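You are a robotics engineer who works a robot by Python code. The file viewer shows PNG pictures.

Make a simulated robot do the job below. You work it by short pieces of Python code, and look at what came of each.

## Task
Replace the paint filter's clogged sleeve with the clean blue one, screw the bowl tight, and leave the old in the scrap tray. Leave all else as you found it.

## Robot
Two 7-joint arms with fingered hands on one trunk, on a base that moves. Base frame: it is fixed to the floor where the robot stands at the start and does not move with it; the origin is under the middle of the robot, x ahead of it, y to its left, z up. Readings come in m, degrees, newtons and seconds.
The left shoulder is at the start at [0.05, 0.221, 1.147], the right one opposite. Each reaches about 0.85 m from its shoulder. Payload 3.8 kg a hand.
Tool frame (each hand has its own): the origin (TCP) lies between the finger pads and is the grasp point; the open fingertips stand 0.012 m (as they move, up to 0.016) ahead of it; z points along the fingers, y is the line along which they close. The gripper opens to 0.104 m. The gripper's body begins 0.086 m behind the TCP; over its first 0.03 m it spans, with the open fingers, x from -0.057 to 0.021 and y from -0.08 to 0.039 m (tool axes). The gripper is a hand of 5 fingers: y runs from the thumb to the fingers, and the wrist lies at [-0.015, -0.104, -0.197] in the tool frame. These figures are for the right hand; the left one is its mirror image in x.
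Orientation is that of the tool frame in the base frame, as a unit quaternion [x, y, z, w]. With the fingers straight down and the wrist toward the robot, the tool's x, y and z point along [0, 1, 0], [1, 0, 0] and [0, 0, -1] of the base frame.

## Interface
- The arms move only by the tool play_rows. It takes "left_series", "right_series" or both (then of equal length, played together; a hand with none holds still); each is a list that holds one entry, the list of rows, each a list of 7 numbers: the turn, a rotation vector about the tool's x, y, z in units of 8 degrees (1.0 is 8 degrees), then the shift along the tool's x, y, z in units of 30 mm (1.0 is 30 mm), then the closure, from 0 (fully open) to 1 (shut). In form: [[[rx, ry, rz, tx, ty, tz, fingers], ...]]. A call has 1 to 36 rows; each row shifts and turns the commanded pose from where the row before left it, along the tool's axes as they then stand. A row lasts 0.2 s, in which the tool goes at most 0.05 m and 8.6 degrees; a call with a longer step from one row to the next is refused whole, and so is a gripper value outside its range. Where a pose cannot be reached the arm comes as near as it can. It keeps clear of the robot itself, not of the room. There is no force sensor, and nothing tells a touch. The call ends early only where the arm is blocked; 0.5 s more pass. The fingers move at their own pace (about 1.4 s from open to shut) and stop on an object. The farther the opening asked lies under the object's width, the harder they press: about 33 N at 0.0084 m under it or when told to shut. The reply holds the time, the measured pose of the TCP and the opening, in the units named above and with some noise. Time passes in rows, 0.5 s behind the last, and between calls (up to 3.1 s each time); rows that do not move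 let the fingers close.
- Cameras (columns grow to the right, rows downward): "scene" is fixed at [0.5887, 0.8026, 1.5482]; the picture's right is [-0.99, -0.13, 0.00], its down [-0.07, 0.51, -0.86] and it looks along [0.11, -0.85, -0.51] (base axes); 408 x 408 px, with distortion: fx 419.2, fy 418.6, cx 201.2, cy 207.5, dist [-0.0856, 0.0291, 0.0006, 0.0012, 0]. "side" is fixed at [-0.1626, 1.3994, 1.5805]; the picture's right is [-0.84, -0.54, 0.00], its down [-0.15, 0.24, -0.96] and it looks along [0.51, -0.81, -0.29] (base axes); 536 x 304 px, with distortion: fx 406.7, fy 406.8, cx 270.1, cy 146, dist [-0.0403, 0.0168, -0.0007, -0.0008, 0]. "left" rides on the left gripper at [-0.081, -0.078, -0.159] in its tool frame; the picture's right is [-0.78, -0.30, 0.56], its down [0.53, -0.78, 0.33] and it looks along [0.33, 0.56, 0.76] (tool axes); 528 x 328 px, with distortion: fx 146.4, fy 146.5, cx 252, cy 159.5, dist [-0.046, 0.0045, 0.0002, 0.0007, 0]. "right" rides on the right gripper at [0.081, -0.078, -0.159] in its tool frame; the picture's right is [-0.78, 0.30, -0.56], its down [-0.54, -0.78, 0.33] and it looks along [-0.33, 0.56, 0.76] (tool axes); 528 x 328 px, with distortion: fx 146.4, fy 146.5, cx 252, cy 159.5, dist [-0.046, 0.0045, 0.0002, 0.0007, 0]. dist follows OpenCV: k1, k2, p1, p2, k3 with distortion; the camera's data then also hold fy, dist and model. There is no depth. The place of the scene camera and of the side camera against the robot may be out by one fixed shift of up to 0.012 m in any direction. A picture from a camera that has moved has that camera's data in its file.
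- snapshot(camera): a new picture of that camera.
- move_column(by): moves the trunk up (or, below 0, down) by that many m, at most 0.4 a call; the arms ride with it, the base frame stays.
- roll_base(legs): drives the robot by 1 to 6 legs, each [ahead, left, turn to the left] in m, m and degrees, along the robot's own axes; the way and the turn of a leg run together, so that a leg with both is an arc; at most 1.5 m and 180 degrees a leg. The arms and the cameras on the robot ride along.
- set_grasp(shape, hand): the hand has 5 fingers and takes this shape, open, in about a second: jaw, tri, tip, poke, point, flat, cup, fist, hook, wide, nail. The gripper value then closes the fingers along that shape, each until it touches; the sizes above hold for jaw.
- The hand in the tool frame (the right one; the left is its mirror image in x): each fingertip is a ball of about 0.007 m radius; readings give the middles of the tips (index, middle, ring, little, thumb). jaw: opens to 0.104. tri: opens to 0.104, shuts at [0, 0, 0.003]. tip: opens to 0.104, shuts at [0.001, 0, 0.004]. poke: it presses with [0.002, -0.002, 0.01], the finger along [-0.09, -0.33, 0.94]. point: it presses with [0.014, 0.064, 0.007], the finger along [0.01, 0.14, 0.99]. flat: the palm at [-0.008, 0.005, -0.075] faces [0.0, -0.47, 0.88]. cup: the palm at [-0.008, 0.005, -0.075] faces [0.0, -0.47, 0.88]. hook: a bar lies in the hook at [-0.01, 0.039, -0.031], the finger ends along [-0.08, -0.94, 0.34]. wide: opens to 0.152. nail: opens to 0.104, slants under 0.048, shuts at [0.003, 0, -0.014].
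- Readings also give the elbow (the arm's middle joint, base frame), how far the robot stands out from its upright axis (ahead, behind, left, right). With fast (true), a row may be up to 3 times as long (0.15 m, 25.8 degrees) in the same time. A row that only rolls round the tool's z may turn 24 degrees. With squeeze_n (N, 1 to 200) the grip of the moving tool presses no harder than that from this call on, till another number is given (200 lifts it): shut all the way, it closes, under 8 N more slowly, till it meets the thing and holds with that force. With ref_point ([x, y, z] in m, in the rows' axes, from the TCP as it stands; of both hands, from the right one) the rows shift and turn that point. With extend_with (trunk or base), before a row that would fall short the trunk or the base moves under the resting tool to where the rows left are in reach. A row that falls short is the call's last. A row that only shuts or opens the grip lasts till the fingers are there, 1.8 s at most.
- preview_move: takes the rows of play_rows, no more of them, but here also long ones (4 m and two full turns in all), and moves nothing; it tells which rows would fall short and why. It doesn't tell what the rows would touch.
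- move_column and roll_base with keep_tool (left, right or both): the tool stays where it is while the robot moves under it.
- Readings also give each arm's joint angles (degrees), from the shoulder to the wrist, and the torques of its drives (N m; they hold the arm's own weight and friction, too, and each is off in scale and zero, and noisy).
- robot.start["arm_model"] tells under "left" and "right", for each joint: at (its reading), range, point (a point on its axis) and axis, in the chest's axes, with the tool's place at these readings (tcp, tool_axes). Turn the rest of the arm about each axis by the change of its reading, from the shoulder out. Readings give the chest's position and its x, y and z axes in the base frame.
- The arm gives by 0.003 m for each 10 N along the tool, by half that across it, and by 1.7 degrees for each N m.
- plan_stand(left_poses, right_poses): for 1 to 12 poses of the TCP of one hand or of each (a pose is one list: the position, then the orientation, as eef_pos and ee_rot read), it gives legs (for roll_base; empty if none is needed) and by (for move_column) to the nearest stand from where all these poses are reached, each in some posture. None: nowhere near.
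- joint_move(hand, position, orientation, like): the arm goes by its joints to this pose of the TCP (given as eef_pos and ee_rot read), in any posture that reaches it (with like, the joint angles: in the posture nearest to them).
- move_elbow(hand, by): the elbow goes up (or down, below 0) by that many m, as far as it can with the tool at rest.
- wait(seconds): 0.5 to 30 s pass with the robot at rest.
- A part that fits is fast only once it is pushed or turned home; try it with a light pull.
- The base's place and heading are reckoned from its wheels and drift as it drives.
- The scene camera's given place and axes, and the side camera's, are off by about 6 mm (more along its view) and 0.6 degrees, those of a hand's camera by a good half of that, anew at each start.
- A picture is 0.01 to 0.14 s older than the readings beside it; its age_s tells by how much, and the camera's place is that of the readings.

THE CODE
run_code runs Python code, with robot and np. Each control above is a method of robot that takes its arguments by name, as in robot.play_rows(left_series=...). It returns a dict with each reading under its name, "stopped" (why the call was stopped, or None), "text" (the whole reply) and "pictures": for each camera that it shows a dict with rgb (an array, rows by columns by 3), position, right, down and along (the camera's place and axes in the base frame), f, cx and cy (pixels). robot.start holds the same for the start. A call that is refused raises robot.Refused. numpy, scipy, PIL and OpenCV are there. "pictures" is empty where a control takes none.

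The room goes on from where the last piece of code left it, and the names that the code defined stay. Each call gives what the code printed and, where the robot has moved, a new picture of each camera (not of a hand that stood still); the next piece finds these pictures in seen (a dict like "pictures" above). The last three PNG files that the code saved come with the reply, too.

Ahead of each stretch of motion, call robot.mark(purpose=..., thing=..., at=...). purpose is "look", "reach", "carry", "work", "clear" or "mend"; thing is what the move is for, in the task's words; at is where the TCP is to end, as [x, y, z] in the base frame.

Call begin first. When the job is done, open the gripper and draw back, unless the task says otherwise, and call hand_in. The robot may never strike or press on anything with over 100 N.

Request:
begin()

```text
The code runs in /workdir/runs/start0.
clock: 0.0
left_eef_pos: [0.4499, 0.3908, 1.158]
left_ee_rot: [0.707, 0.707, 0.0, 0.001]
left_gripper_width: 0.1035
left_shape: jaw
left_fingertips: [[-0.0061, 0.0575, 0.0026], [0.0112, 0.0591, 0.0042], [0.0279, 0.0598, 0.0007], [0.042, 0.0566, -0.0187], [0.0001, -0.0589, 0.002]]
left_joint angles: [58.6, 65.4, -1.5, 109.9, 70.8, -109.6, 19.8]
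left_joint torques: [10.02, 5.92, 4.89, 0.59, -0.3, 0.9, 0.09]
left_elbow: [0.1618, 0.4878, 1.0909]
right_eef_pos: [0.4203, -0.0966, 1.1427]
right_ee_rot: [0.708, 0.707, 0.0, 0.0]
right_gripper_width: 0.1036
right_shape: jaw
right_fingertips: [[0.0059, 0.0586, 0.0027], [-0.0115, 0.0596, 0.0045], [-0.0282, 0.0582, 0.0002], [-0.0434, 0.0564, -0.0185], [0.0, -0.0582, 0.0021]]
right_joint angles: [101.0, 41.2, -55.5, 123.7, 73.7, -111.8, 71.7]
right_joint torques: [11.85, -0.87, 7.16, -2.24, -0.78, 0.33, 0.19]
right_elbow: [0.2842, -0.391, 1.1753]
trunk travel left (down, up): [-0.225, 0.231]
robot x, y, heading: [-0.0013, 0.0031, -0.1]
stands out: [0.526, 0.316, 0.56, 0.465]
chest position: [0.0119, -0.0004, 1.1529]
chest axes: [[0.99, 0.0, -0.1411], [0.0, 1.0, -0.0001], [0.1411, 0.0001, 0.99]]
at 0 s; pictures: scene, right, left, side
```

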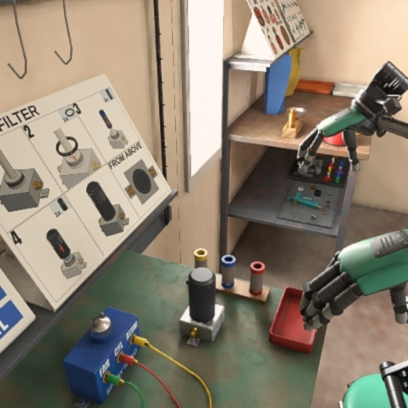

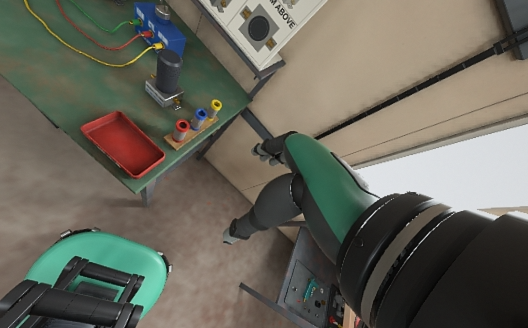

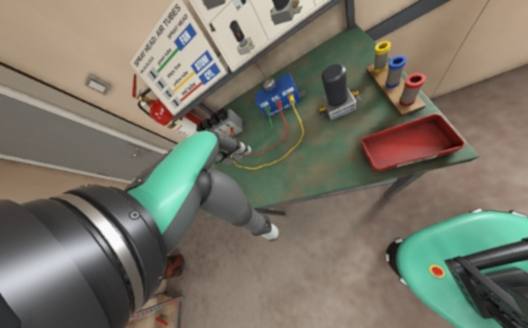

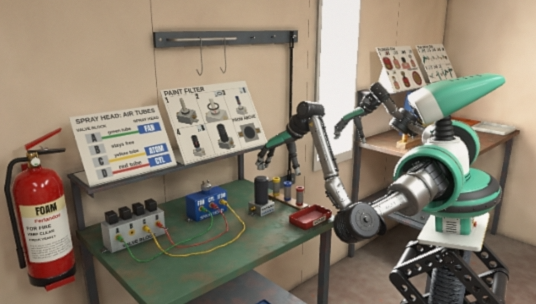

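```python
from PIL import Image
import cv2, json
print(robot.start.keys())
P=robot.start['pictures']
for k,v in P.items():
    print(k,{a:(b if a!='rgb' else b.shape) for a,b in v.items()})
def save(rgb,name,box=None,s=3):
    im=Image.fromarray(np.asarray(rgb).astype(np.uint8))
    if box: im=im.crop(box)
    im=im.resize((int(im.width*s),int(im.height*s)),Image.BICUBIC)
    im.save(name)
save(P['scene']['rgb'],'a.png',(0,60,200,320),5)
save(P['scene']['rgb'],'b.png',(150,220,340,370),6)
save(P['side']['rgb'],'c.png',(150,70,350,240),6)
print(robot.start['arm_model'])
```

```text
dict_keys(['stopped', 'text', 'clock', 'left_eef_pos', 'left_ee_rot', 'left_gripper_width', 'left_shape', 'left_fingertips', 'left_joint angles', 'left_joint torques', 'left_elbow', 'right_eef_pos', 'right_ee_rot', 'right_gripper_width', 'right_shape', 'right_fingertips', 'right_joint angles', 'right_joint torques', 'right_elbow', 'trunk travel left (down, up)', 'robot x, y, heading', 'stands out', 'chest position', 'chest axes', 'pictures', 'arm_model'])
scene {'position': array([0.5887, 0.8026, 1.5482]), 'right': array([-0.9918, -0.1281,  0.    ]), 'down': array([-0.0653,  0.5058, -0.8602]), 'along': array([ 0.1102, -0.8531, -0.51  ]), 'f': 419.2, 'cx': 201.2, 'cy': 207.5, 'fy': 418.6, 'dist': array([-0.0856,  0.0291,  0.0006,  0.0012,  0.    ]), 'model': 'radial', 'age_s': 0.014, 'rgb': (408, 408, 3)}
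right {'position': array([ 0.3411, -0.0152,  1.3024]), 'right': array([ 0.2958, -0.7762,  0.5568]), 'down': array([-0.7779, -0.534 , -0.3312]), 'along': array([ 0.5544, -0.3352, -0.7618]), 'f': 146.4, 'cx': 252.0, 'cy': 159.5, 'fy': 146.5, 'dist': array([-0.046 ,  0.0045,  0.0002,  0.0007,  0.    ]), 'model': 'radial', 'age_s': 0.034, 'rgb': (328, 528, 3)}
left {'position': array([0.371 , 0.3094, 1.3163]), 'right': array([-0.2966, -0.7762, -0.5564]), 'down': array([-0.7773,  0.5346, -0.3316]), 'along': array([ 0.5549,  0.3341, -0.7619]), 'f': 146.4, 'cx': 252.0, 'cy': 159.5, 'fy': 146.5, 'dist': array([-0.046 ,  0.0045,  0.0002,  0.0007,  0.    ]), 'model': 'radial', 'age_s': 0.022, 'rgb': (328, 528, 3)}
side {'position': array([-0.1626,  1.3994,  1.5805]), 'right': array([-0.8449, -0.535 ,  0.    ]), 'down': array([-0.1537,  0.2428, -0.9578]), 'along': array([ 0.5124, -0.8092, -0.2873]), 'f': 406.7, 'cx': 270.1, 'cy': 146.0, 'fy': 406.8, 'dist': array([-0.0403,  0.0168, -0.0007, -0.0008,  0.    ]), 'model': 'radial', 'age_s': 0.021, 'rgb': (304, 536, 3)}
{'left': {'at': [58.56, 65.38, -1.49, 109.91, 70.82, -109.6, 19.85], 'range': [[-66.0, 170.0], [-23.0, 147.0], [-147.0, 147.0], [2.0, 144.0], [-164.0, 164.0], [-115.0, 115.0], [-172.0, 172.0]], 'point': [[0.0397, 0.152, 0.0002], [0.0397, 0.221, 0.0002], [0.0708, 0.3007, -0.0188], [0.1595, 0.4862, -0.0383], [0.2156, 0.4778, 0.0548], [0.3021, 0.4065, 0.2476], [0.3411, 0.4065, 0.2088]], 'axis': [[0.0, -1.0, -0.0001], [0.5214, -0.0001, 0.8533], [-0.3555, -0.9091, 0.2172], [0.7619, -0.4165, -0.496], [-0.3879, 0.3198, -0.8644], [-0.2396, -0.9406, -0.2405], [-0.7084, -0.0001, 0.7058]], 'slides': [False, False, False, False, False, False, False], 'tcp': [0.4333, 0.3915, 0.0671], 'tool_axes': [[-0.0001, 1.0, 0.0], [0.99, 0.0001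, 0.1409], [0.1409, 0.0, -0.99]]}, 'right': {'at': [100.95, 41.2, -55.48, 123.75, 73.74, -111.84, 71.72], 'range': [[-66.0, 170.0], [-23.0, 147.0], [-147.0, 147.0], [2.0, 144.0], [-164.0, 164.0], [-115.0, 115.0], [-172.0, 172.0]], 'point': [[0.0397, -0.1522, 0.0002], [0.0397, -0.2212, 0.0002], [0.1044, -0.2789, 0.0127], [0.268, -0.3952, 0.0615], [0.2872, -0.3087, 0.1251], [0.2745, -0.1121, 0.2297], [0.3134, -0.1122, 0.1909]], 'axis': [[0.0, -1.0, -0.0001], [0.1902, 0.0001, -0.9817], [0.7387, -0.6586, 0.1431], [-0.5231, -0.4265, 0.7379], [-0.057, 0.8814, 0.469], [0.6699, -0.3146, 0.6726], [0.7084, -0.0007, -0.7058]], 'slides': [False, False, False, False, False, False, False], 'tcp': [0.4057, -0.0972, 0.0491], 'tool_axes': [[0.0012, 1.0, 0.0002], [0.99, -0.0012, 0.1409], [0.1409, 0.0, -0.99]]}}
at 0 s; pictures: a.png, b.png, c.png
```

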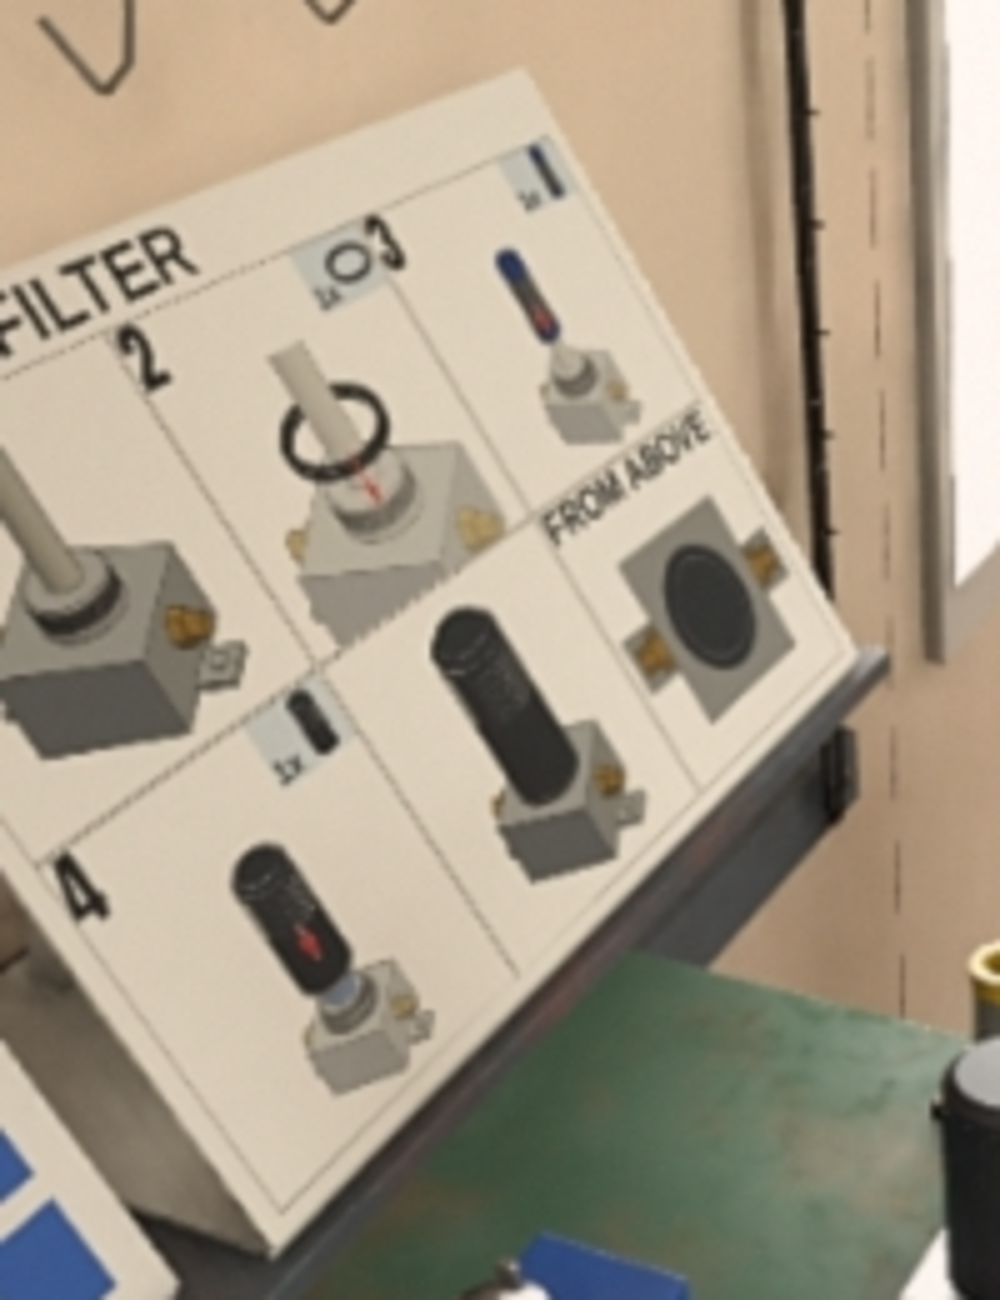

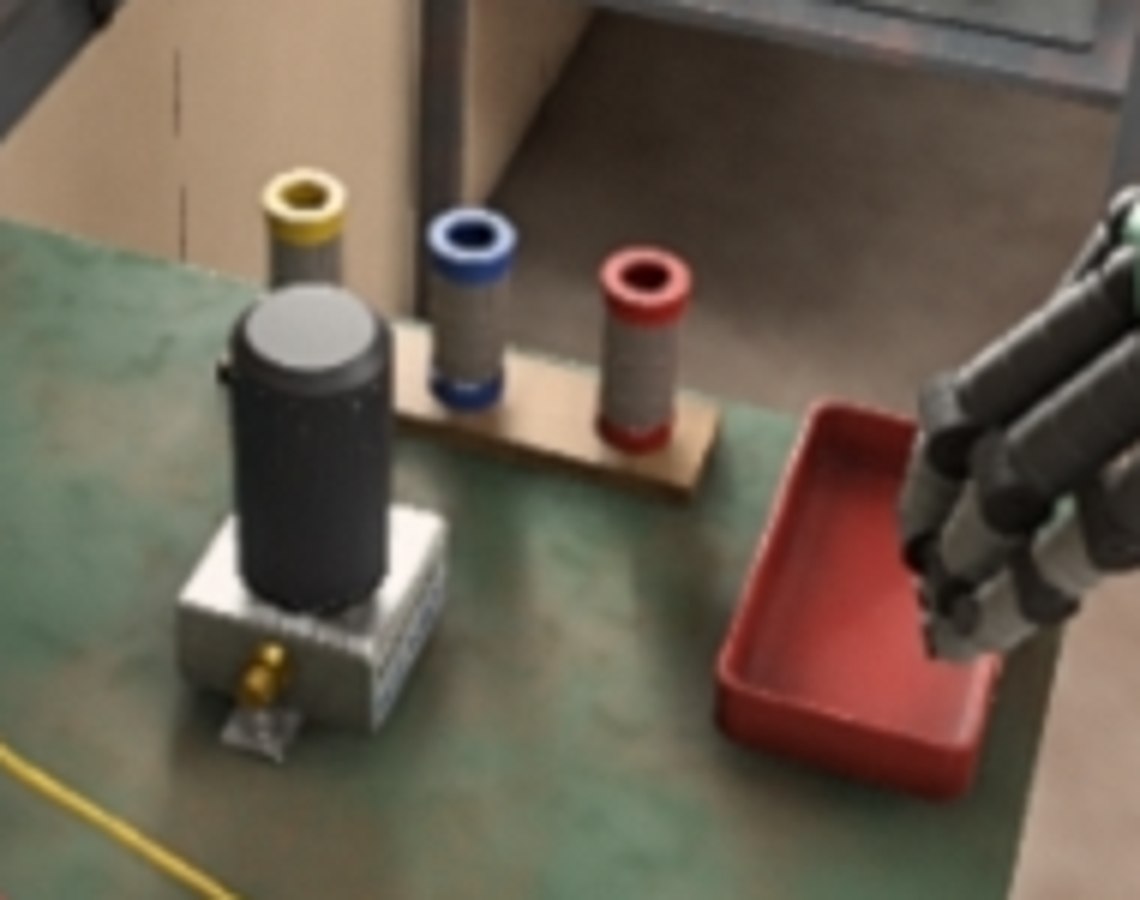

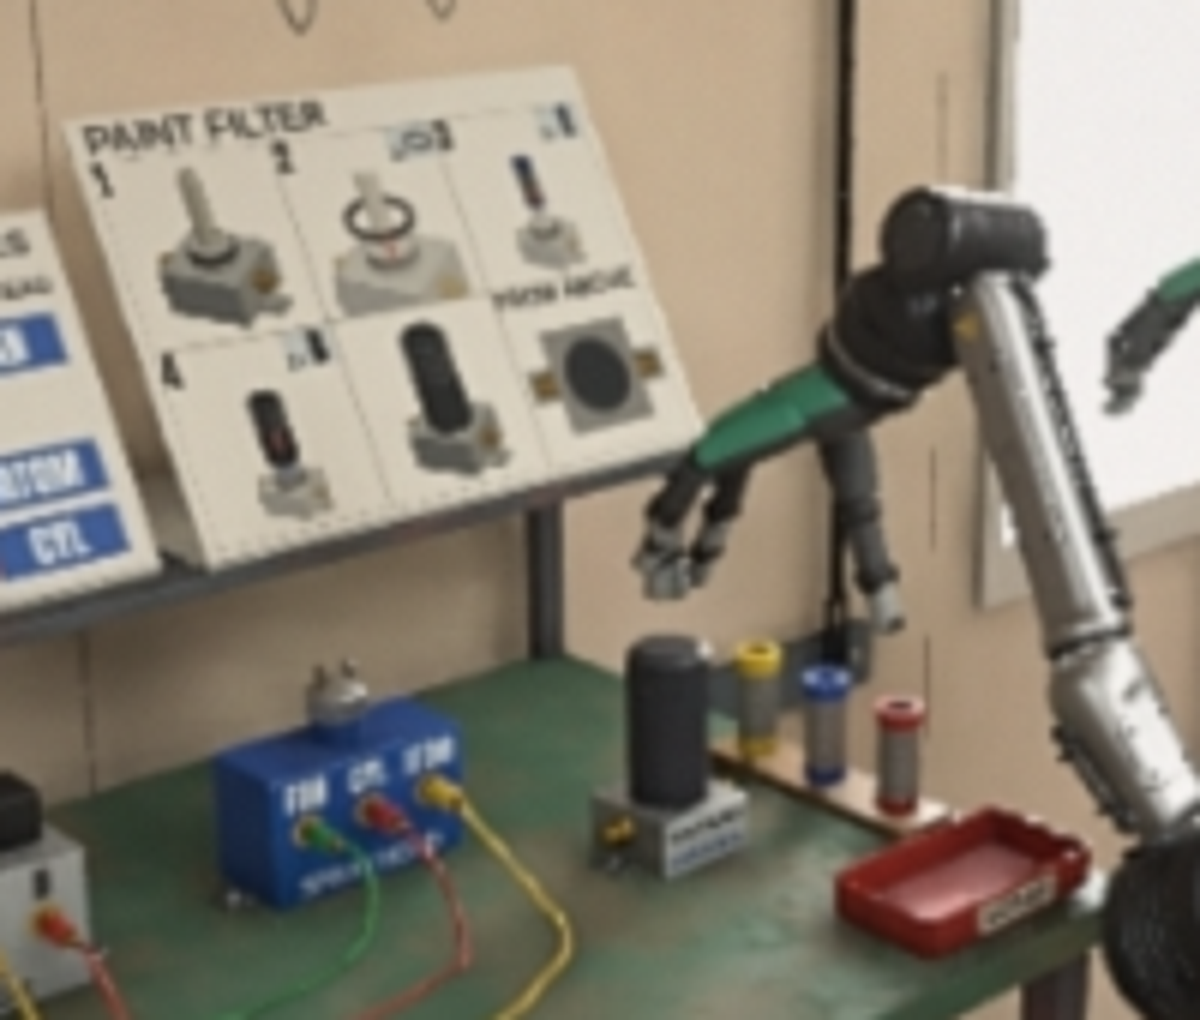

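```python
from scipy.spatial.transform import Rotation as Rot
from scipy.optimize import least_squares
def snap(cam,n=6):
    ps=[]
    for i in range(n):
        r=robot.snapshot(camera=cam)
        ps.append(r['pictures'][cam])
    p=dict(ps[-1]); p['rgb']=np.mean([q['rgb'].astype(float) for q in ps],0)
    for k in ('position','right','down','along'):
        p[k]=np.mean([q[k] for q in ps],0)
    return p
def KD(p): return np.array([[p['f'],0,p['cx']],[0,p['fy'],p['cy']],[0,0,1.]]),np.array(p['dist'],float)
def RR(p): return np.array([p['right'],p['down'],p['along']])
def ray(p,u,v):
    K,D=KD(p)
    x=cv2.undistortPointsIter(np.array([[[u,v]]],float),K,D,None,None,(3,100,1e-10))[0,0]
    d=RR(p).T@np.array([x[0],x[1],1]); return np.array(p['position']),d/np.linalg.norm(d)
def proj(p,X):
    X=np.atleast_2d(np.array(X,float)); K,D=KD(p)
    c=(X-p['position'])@RR(p).T
    return cv2.projectPoints(c,np.zeros(3),np.zeros(3),K,D)[0][:,0]
def tri(obs):
    A=np.zeros((3,3));b=np.zeros(3)
    for p,u,v in obs:
        o,d=ray(p,u,v);M=np.eye(3)-np.outer(d,d);A+=M;b+=M@o
    X=np.linalg.solve(A,b)
    return X,[np.round(proj(p,X)[0]-[u,v],1) for p,u,v in obs]
def onz(p,u,v,z):
    o,d=ray(p,u,v);return o+d*(z-o[2])/d[2]
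def crop(p,name,box,s=8,pts=None,grid=10,gamma=1.0):
    from PIL import ImageDraw
    a=np.clip(p['rgb'],0,255)/255.
    im=Image.fromarray((255*a**gamma).astype(np.uint8)).crop(box)
    im=im.resize((im.width*s,im.height*s),Image.BICUBIC)
    d=ImageDraw.Draw(im)
    f=lambda u,v:((u+.5-box[0])*s,(v+.5-box[1])*s)
    if grid:
        for u in range(-(-box[0]//grid)*grid,box[2],grid):
            x,_=f(u,0); d.line([x,0,x,8],fill=(255,255,0)); d.text((x+2,8),str(u),fill=(255,255,0))
            for v in range(-(-box[1]//grid)*grid,box[3],grid):
                x,y=f(u,v); d.ellipse([x-1,y-1,x+1,y+1],fill=(0,255,255))
        for v in range(-(-box[1]//grid)*grid,box[3],grid):
            _,y=f(0,v); d.line([0,y,8,y],fill=(255,255,0)); d.text((10,y-4),str(v),fill=(255,255,0))
    if pts is not None:
        for u,v in proj(p,pts):
            x,y=f(u,v); d.ellipse([x-1.5,y-1.5,x+1.5,y+1.5],fill=(255,0,255))
    im.save(name)
S0={c:snap(c) for c in ('scene','side','left','right')}
crop(S0['left'],'a.png',(300,25,490,185),6)
crop(S0['right'],'b.png',(70,35,240,200),6)
crop(S0['side'],'c.png',(240,165,345,240),10)
```

```text
at 0 s; pictures: a.png, b.png, c.png
```

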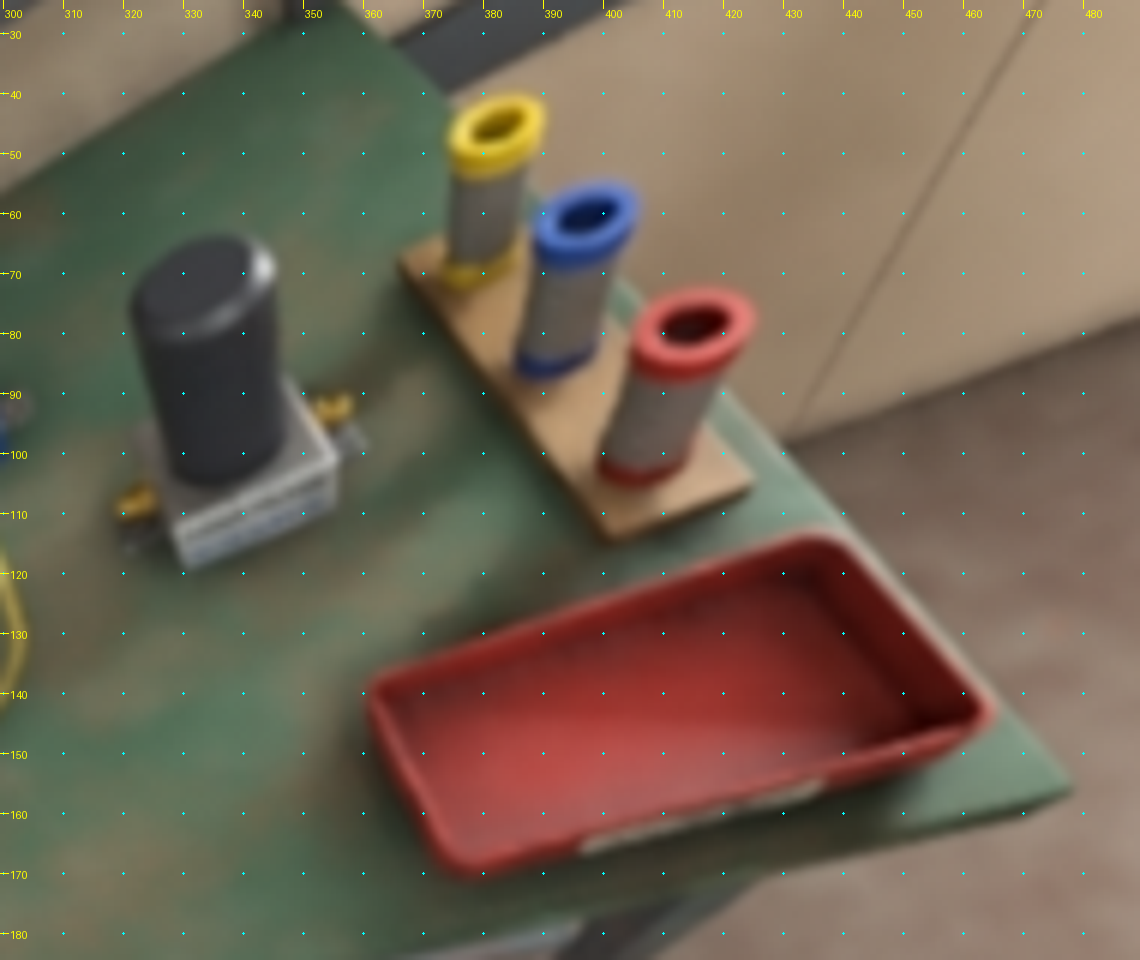

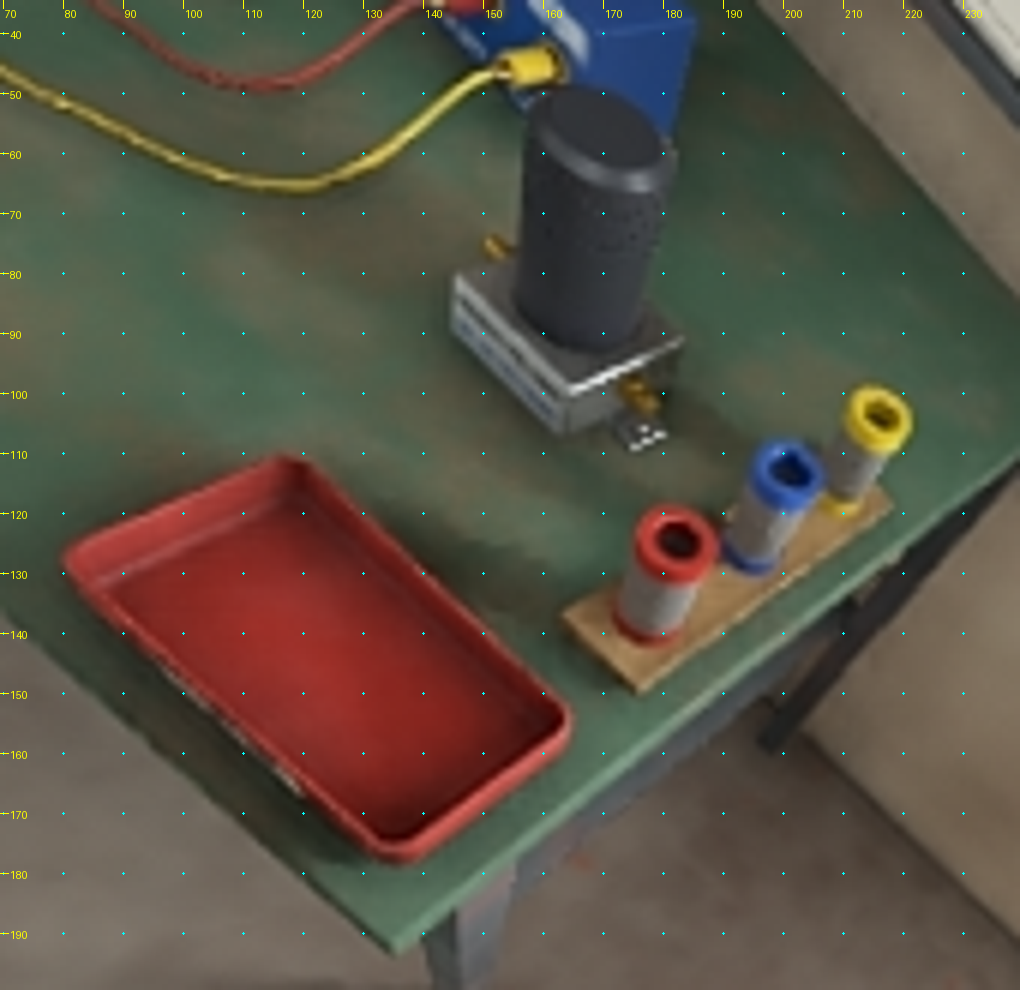

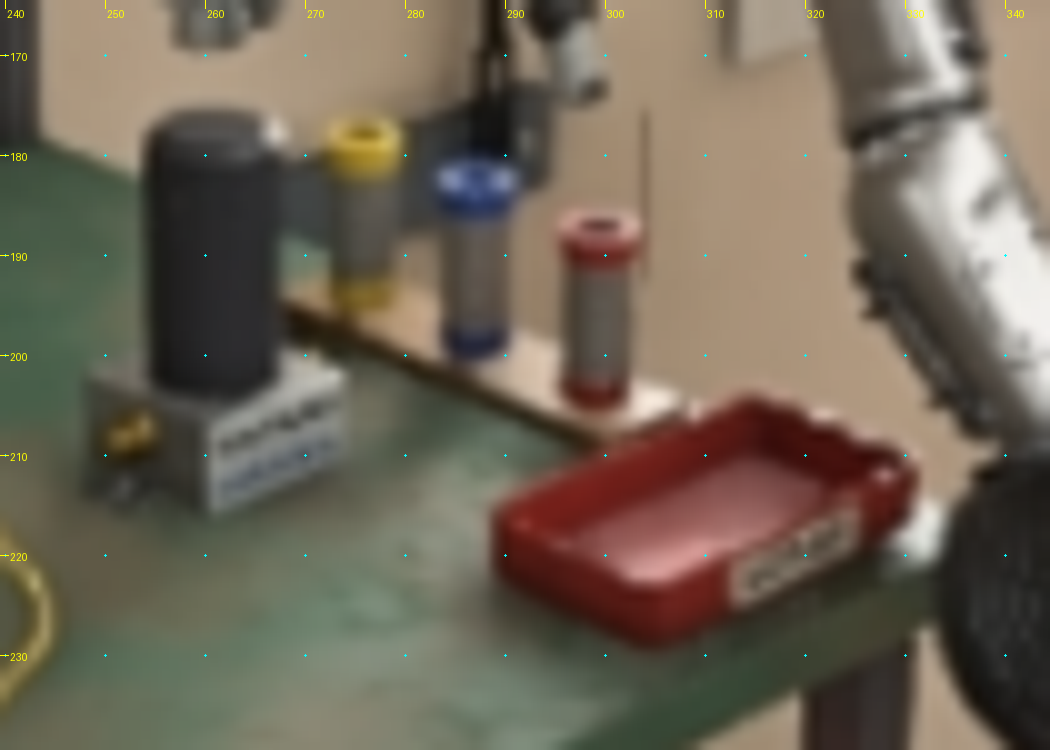

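```python
crop(S0['scene'],'a.png',(170,240,280,355),10)
crop(S0['scene'],'b.png',(260,270,340,370),10)
crop(S0['left'],'c.png',(180,0,380,130),6)
```

```text
at 0 s; pictures: a.png, b.png, c.png
```

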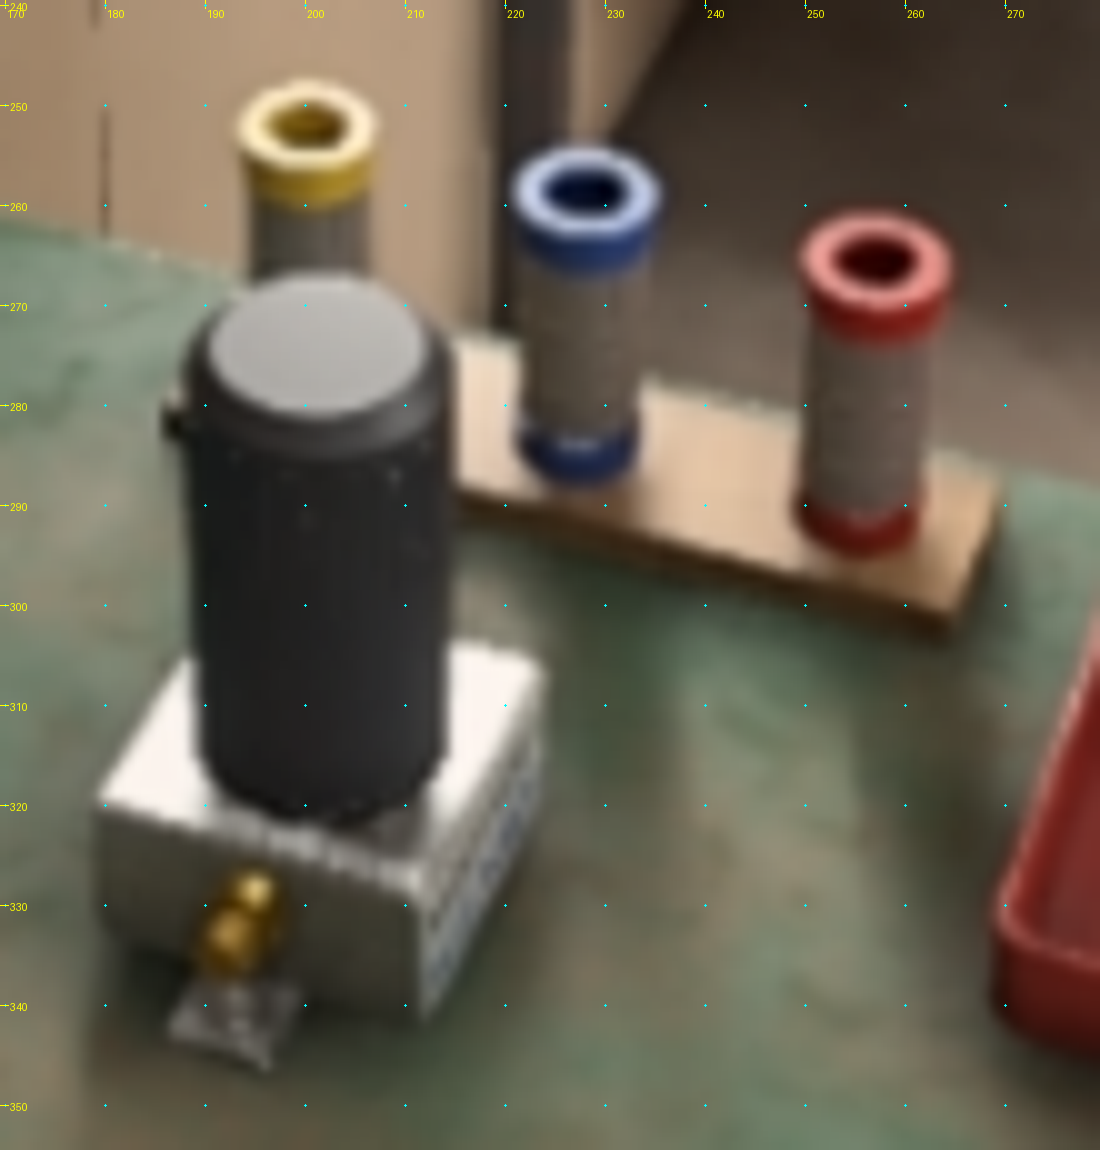

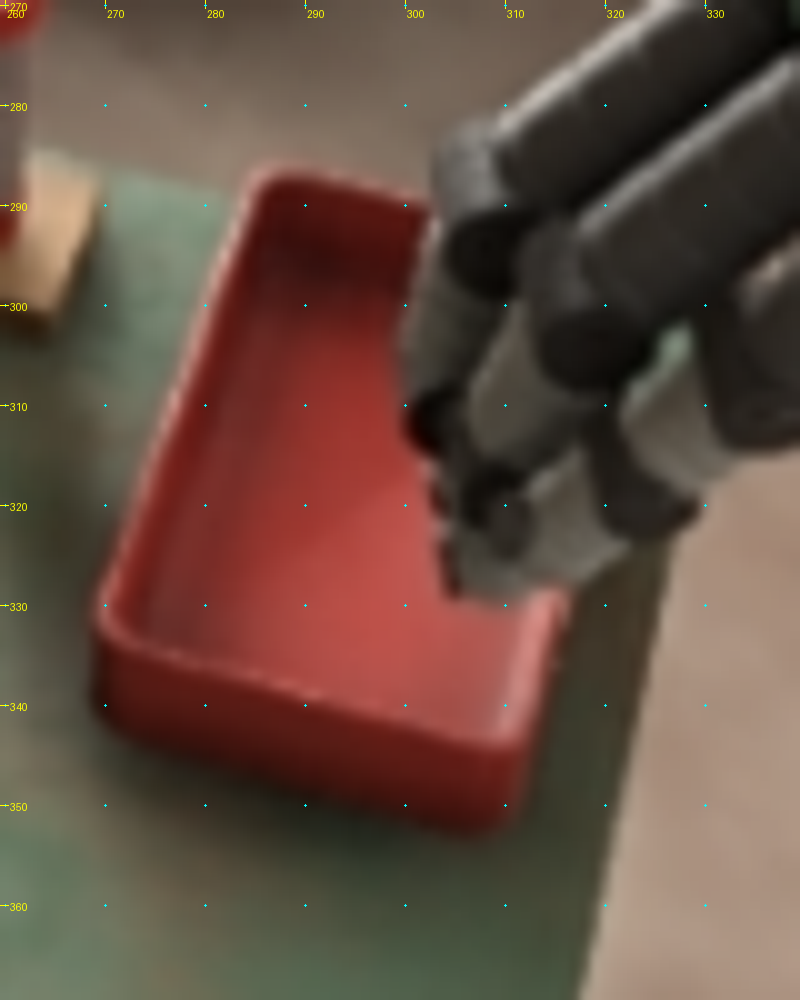

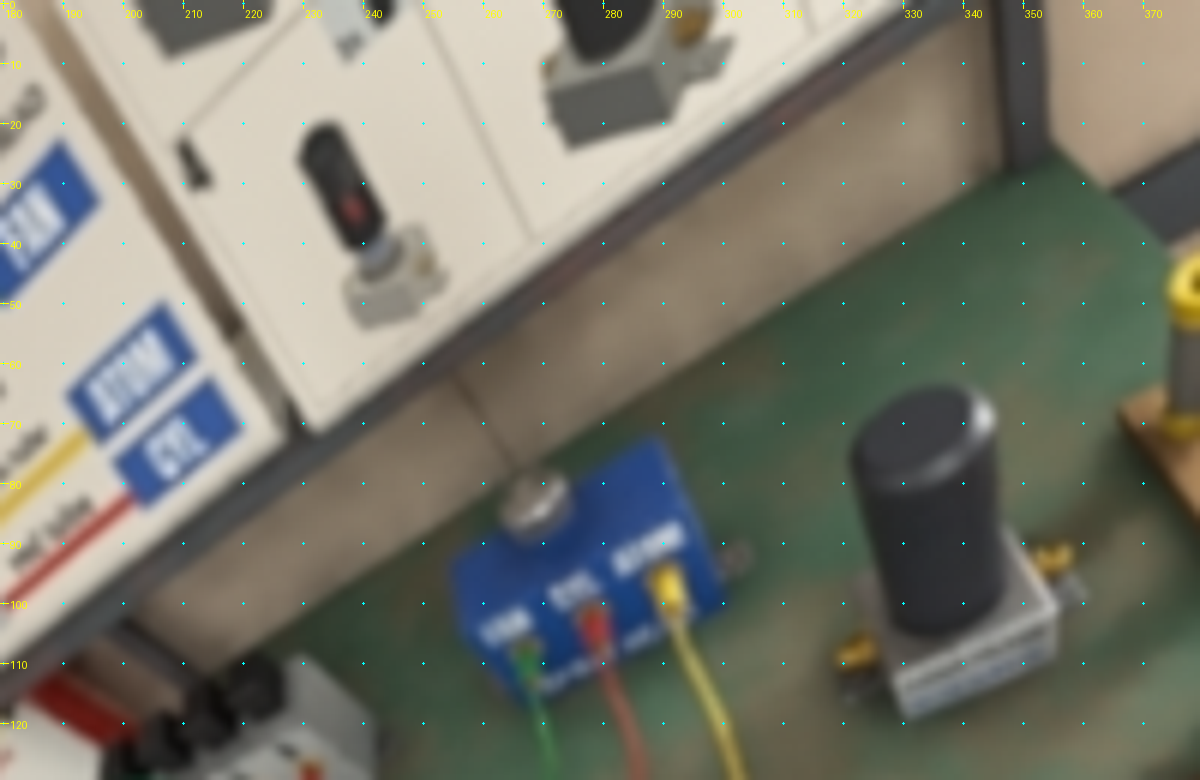

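```python
OB={
'bowl':dict(scene=(201.2,274.0),side=(260.8,177.3),left=(332.6,71.3),right=(169.3,55.6)),
'yel':dict(scene=(200.2,252.1),side=(275.8,178.1),left=(382.3,45.2),right=(216.0,103.3)),
'blue':dict(scene=(228.1,258.6),side=(287.2,182.3),left=(397.5,60.2),right=(200.8,112.3)),
'red':dict(scene=(257.1,265.3),side=(299.4,187.0),left=(415.4,78.4),right=(182.3,124.0)),
'hFL':dict(scene=(211.5,327.7),side=(260.7,205.8),left=(328.3,113.0),right=(145.3,80.3)),
'hFR':dict(scene=(223.8,306.0),side=(274,201.6),left=(355.5,100.5),right=(164.0,99.8)),
'hFLb':dict(scene=(211.8,341.5),side=(260.7,216.0),left=(330.6,119.6),right=(144.7,89)),
'hBL':dict(scene=(179.2,319.2),side=(248,202.0)),
'tcorner':dict(left=(478.3,156),right=(135.3,193)),
'plankFL':dict(scene=(264.3,300.5),left=(401.3,113),right=(163.3,137)),
'plankFR':dict(scene=(269.6,287.6),left=(425,104.6),right=(176,149.6)),
}
for k,o in OB.items():
    X,e=tri([(S0[c],*uv) for c,uv in o.items()]);print(k,X.round(4),e)
    X,e=tri([(S0[c],*uv) for c,uv in o.items() if c in('left','right')]) if 'left' in o else (np.zeros(3),0);print('    hands',X.round(4),e)
def adj(p,d):
    q=dict(p); q['position']=p['position']+d[:3]
    R=Rot.from_rotvec(d[3:6]).as_matrix()
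    for k in('right','down','along'): q[k]=R@p[k]
    return q
cams=['scene','side','left','right']; keys=list(OB)
def res(x):
    C={c:adj(S0[c],x[6*i:6*i+6]) for i,c in enumerate(cams)}
    r=[]
    for j,k in enumerate(keys):
        X=x[24+3*j:27+3*j]
        for c,uv in OB[k].items(): r+=list((proj(C[c],X)[0]-uv)/0.4)
    for i,c in enumerate(cams):
        s=(0.009,0.008) if i<2 else (0.0025,0.005)
        r+=list(x[6*i:6*i+3]/s[0])+list(x[6*i+3:6*i+6]/s[1])
    return np.array(r)
x0=np.r_[np.zeros(24),np.concatenate([tri([(S0[c],*uv) for c,uv in OB[k].items()])[0] for k in keys])]
s=least_squares(res,x0);print(s.cost)
C0={c:adj(S0[c],s.x[6*i:6*i+6]) for i,c in enumerate(cams)}
print(s.x[:24].reshape(4,6).round(4))
PT={k:s.x[24+3*j:27+3*j] for j,k in enumerate(keys)}
for k in keys: print(k,PT[k].round(4))
```

```text
bowl [0.67   0.1598 1.0102] [array([ 0.9, -0. ]), array([-1. , -1.4]), array([0. , 2.3]), array([0.9, 1.1])]
    hands [0.667  0.1598 1.0166] [array([0.4, 0.8]), array([ 0.5, -0.7])]
yel [0.6926 0.0122 0.9538] [array([ 0.3, -0.3]), array([-1.1, -1.3]), array([0.4, 2.5]), array([0.2, 0.7])]
    hands [0.6919 0.0135 0.9596] [array([0.4, 0.9]), array([ 0.5, -0.6])]
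blue [0.6261 0.0292 0.9543] [array([-0.1, -0.4]), array([-1.1, -1.3]), array([0.3, 2.5]), array([0.1, 1. ])]
    hands [0.6261 0.0304 0.9604] [array([0.3, 0.7]), array([ 0.4, -0.5])]
red [0.5599 0.0454 0.9536] [array([-0.4, -0.2]), array([-1.2, -1.3]), array([0.5, 2.8]), array([0.2, 1.2])]
    hands [0.5608 0.0465 0.9598] [array([0.4, 0.8]), array([ 0.5, -0.6])]
hFL [0.6441 0.2026 0.9084] [array([ 0.5, -0.4]), array([-1.3, -0.7]), array([1. , 1.2]), array([0.4, 0.3])]
    hands [0.6457 0.2032 0.9101] [array([0.4, 0.7]), array([ 0.5, -0.6])]
hFR [0.6264 0.1331 0.9058] [array([-0.2, -0.9]), array([-1.2, -1.1]), array([0.6, 2.7]), array([0.6, 0.6])]
    hands [0.6262 0.1331 0.9129] [array([0.6, 1.1]), array([ 0.8, -0.9])]
hFLb [0.6441 0.2035 0.8685] [array([-0. , -0.3]), array([-1.3, -1.4]), array([0.3, 2. ]), array([0.6, 1.2])]
    hands [0.6429 0.2029 0.8772] [array([0.3, 0.6]), array([ 0.5, -0.5])]
hBL [0.7171 0.1758 0.8939] [array([-0.2,  0.2]), array([ 0.1, -0.1])]
    hands [0. 0. 0.] 0
tcorner [0.3867 0.0446 0.8661] [array([1.4, 1.3]), array([ 1. , -1.1])]
    hands [0.3867 0.0446 0.8661] [array([1.4, 1.3]), array([ 1. , -1.1])]
plankFL [0.5397 0.0763 0.8807] [array([-1.2, -1.4]), array([0.3, 2. ]), array([ 0.1, -0.3])]
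    hands [0.5404 0.0755 0.8834] [array([0.6, 1. ]), array([ 0.7, -0.8])]
plankFR [0.5273 0.0303 0.8802] [array([-1.2, -1.2]), array([0.6, 1.9]), array([ 0.1, -0.4])]
    hands [0.5285 0.0295 0.8818] [array([0.8, 1. ]), array([ 0.7, -0.8])]
16.317974106044936
[[-0.0051 -0.0027 -0.0051 -0.005  -0.0054  0.0065]
 [ 0.0033 -0.001   0.0004 -0.0023 -0.0034  0.0019]
 [-0.001   0.0018  0.0008  0.0007  0.0046 -0.0005]
 [ 0.0012 -0.0016 -0.0004  0.0021 -0.0014 -0.0041]]
bowl [0.6724 0.1593 1.0119]
yel [0.6955 0.0112 0.9552]
blue [0.6285 0.0286 0.9562]
red [0.5622 0.0452 0.9561]
hFL [0.6466 0.2022 0.9101]
hFR [0.6286 0.1329 0.9079]
hFLb [0.6459 0.2033 0.8716]
hBL [0.7167 0.1842 0.9066]
tcorner [0.3864 0.0444 0.8632]
plankFL [0.5409 0.075  0.88  ]
plankFR [0.5287 0.029  0.8793]
at 0 s; pictures: none, as the robot has not moved
```

```python
AM=robot.start['arm_model']
def fk(h,q,full=False):
    m=AM[h];R=np.eye(3);t=np.zeros(3);pts=[]
    for i in range(7):
        a=np.array(m['axis'][i]);a=a/np.linalg.norm(a);p=np.array(m['point'][i])
        pts.append(R@p+t)
        Ri=Rot.from_rotvec(a*np.radians(q[i]-m['at'][i])).as_matrix()
        t=t+R@(p-Ri@p);R=R@Ri
    P=R@np.array(m['tcp'])+t;A=R@np.array(m['tool_axes']).T
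    return (P,A,np.array(pts)) if full else (P,A)
def chest(r): return np.array(r['chest position']),np.array(r['chest axes']).T
cp,cR=chest(robot.start)
for h in('left','right'):
    P,A,pts=fk(h,AM[h]['at'],True);print(cp+cR@P,(cR@A).round(3));print((pts@cR.T+cp).round(3))
    print(np.linalg.norm(pts[3]-pts[1]),np.linalg.norm(pts[5]-pts[3]))
def Rdown(yaw,tilt=0):
    R0=np.array([[0,1,0],[1,0,0],[0,0,-1.]]).T
    return Rot.from_euler('z',yaw,degrees=True).as_matrix()@R0@Rot.from_euler('x',tilt,degrees=True).as_matrix()
def quat(R): return Rot.from_matrix(R).as_quat()
crop(S0['side'],'a.png',(60,60,350,304),4,grid=20)
crop(S0['right'],'b.png',(0,0,330,328),3,grid=20)
crop(S0['scene'],'c.png',(0,0,408,408),3,grid=20)
```

```text
[0.45033481 0.39110671 1.15815122] [[-0.  1. -0.]
 [ 1.  0. -0.]
 [-0. -0. -1.]]
[[0.051 0.152 1.147]
 [0.051 0.221 1.147]
 [0.079 0.3   1.124]
 [0.164 0.486 1.092]
 [0.233 0.477 1.177]
 [0.346 0.406 1.355]
 [0.379 0.406 1.311]]
0.2935393159357022 0.3292805187070744
[ 0.42047101 -0.09759509  1.14427445] [[ 0.001  1.    -0.   ]
 [ 1.    -0.001 -0.   ]
 [-0.    -0.    -1.   ]]
[[ 0.051 -0.153  1.148]
 [ 0.051 -0.222  1.148]
 [ 0.117 -0.279  1.151]
 [ 0.286 -0.396  1.176]
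 [ 0.314 -0.309  1.236]
 [ 0.316 -0.112  1.342]
 [ 0.349 -0.113  1.298]]
0.2935210043591429 0.32936165532739237
at 0 s; pictures: a.png, b.png, c.png
```

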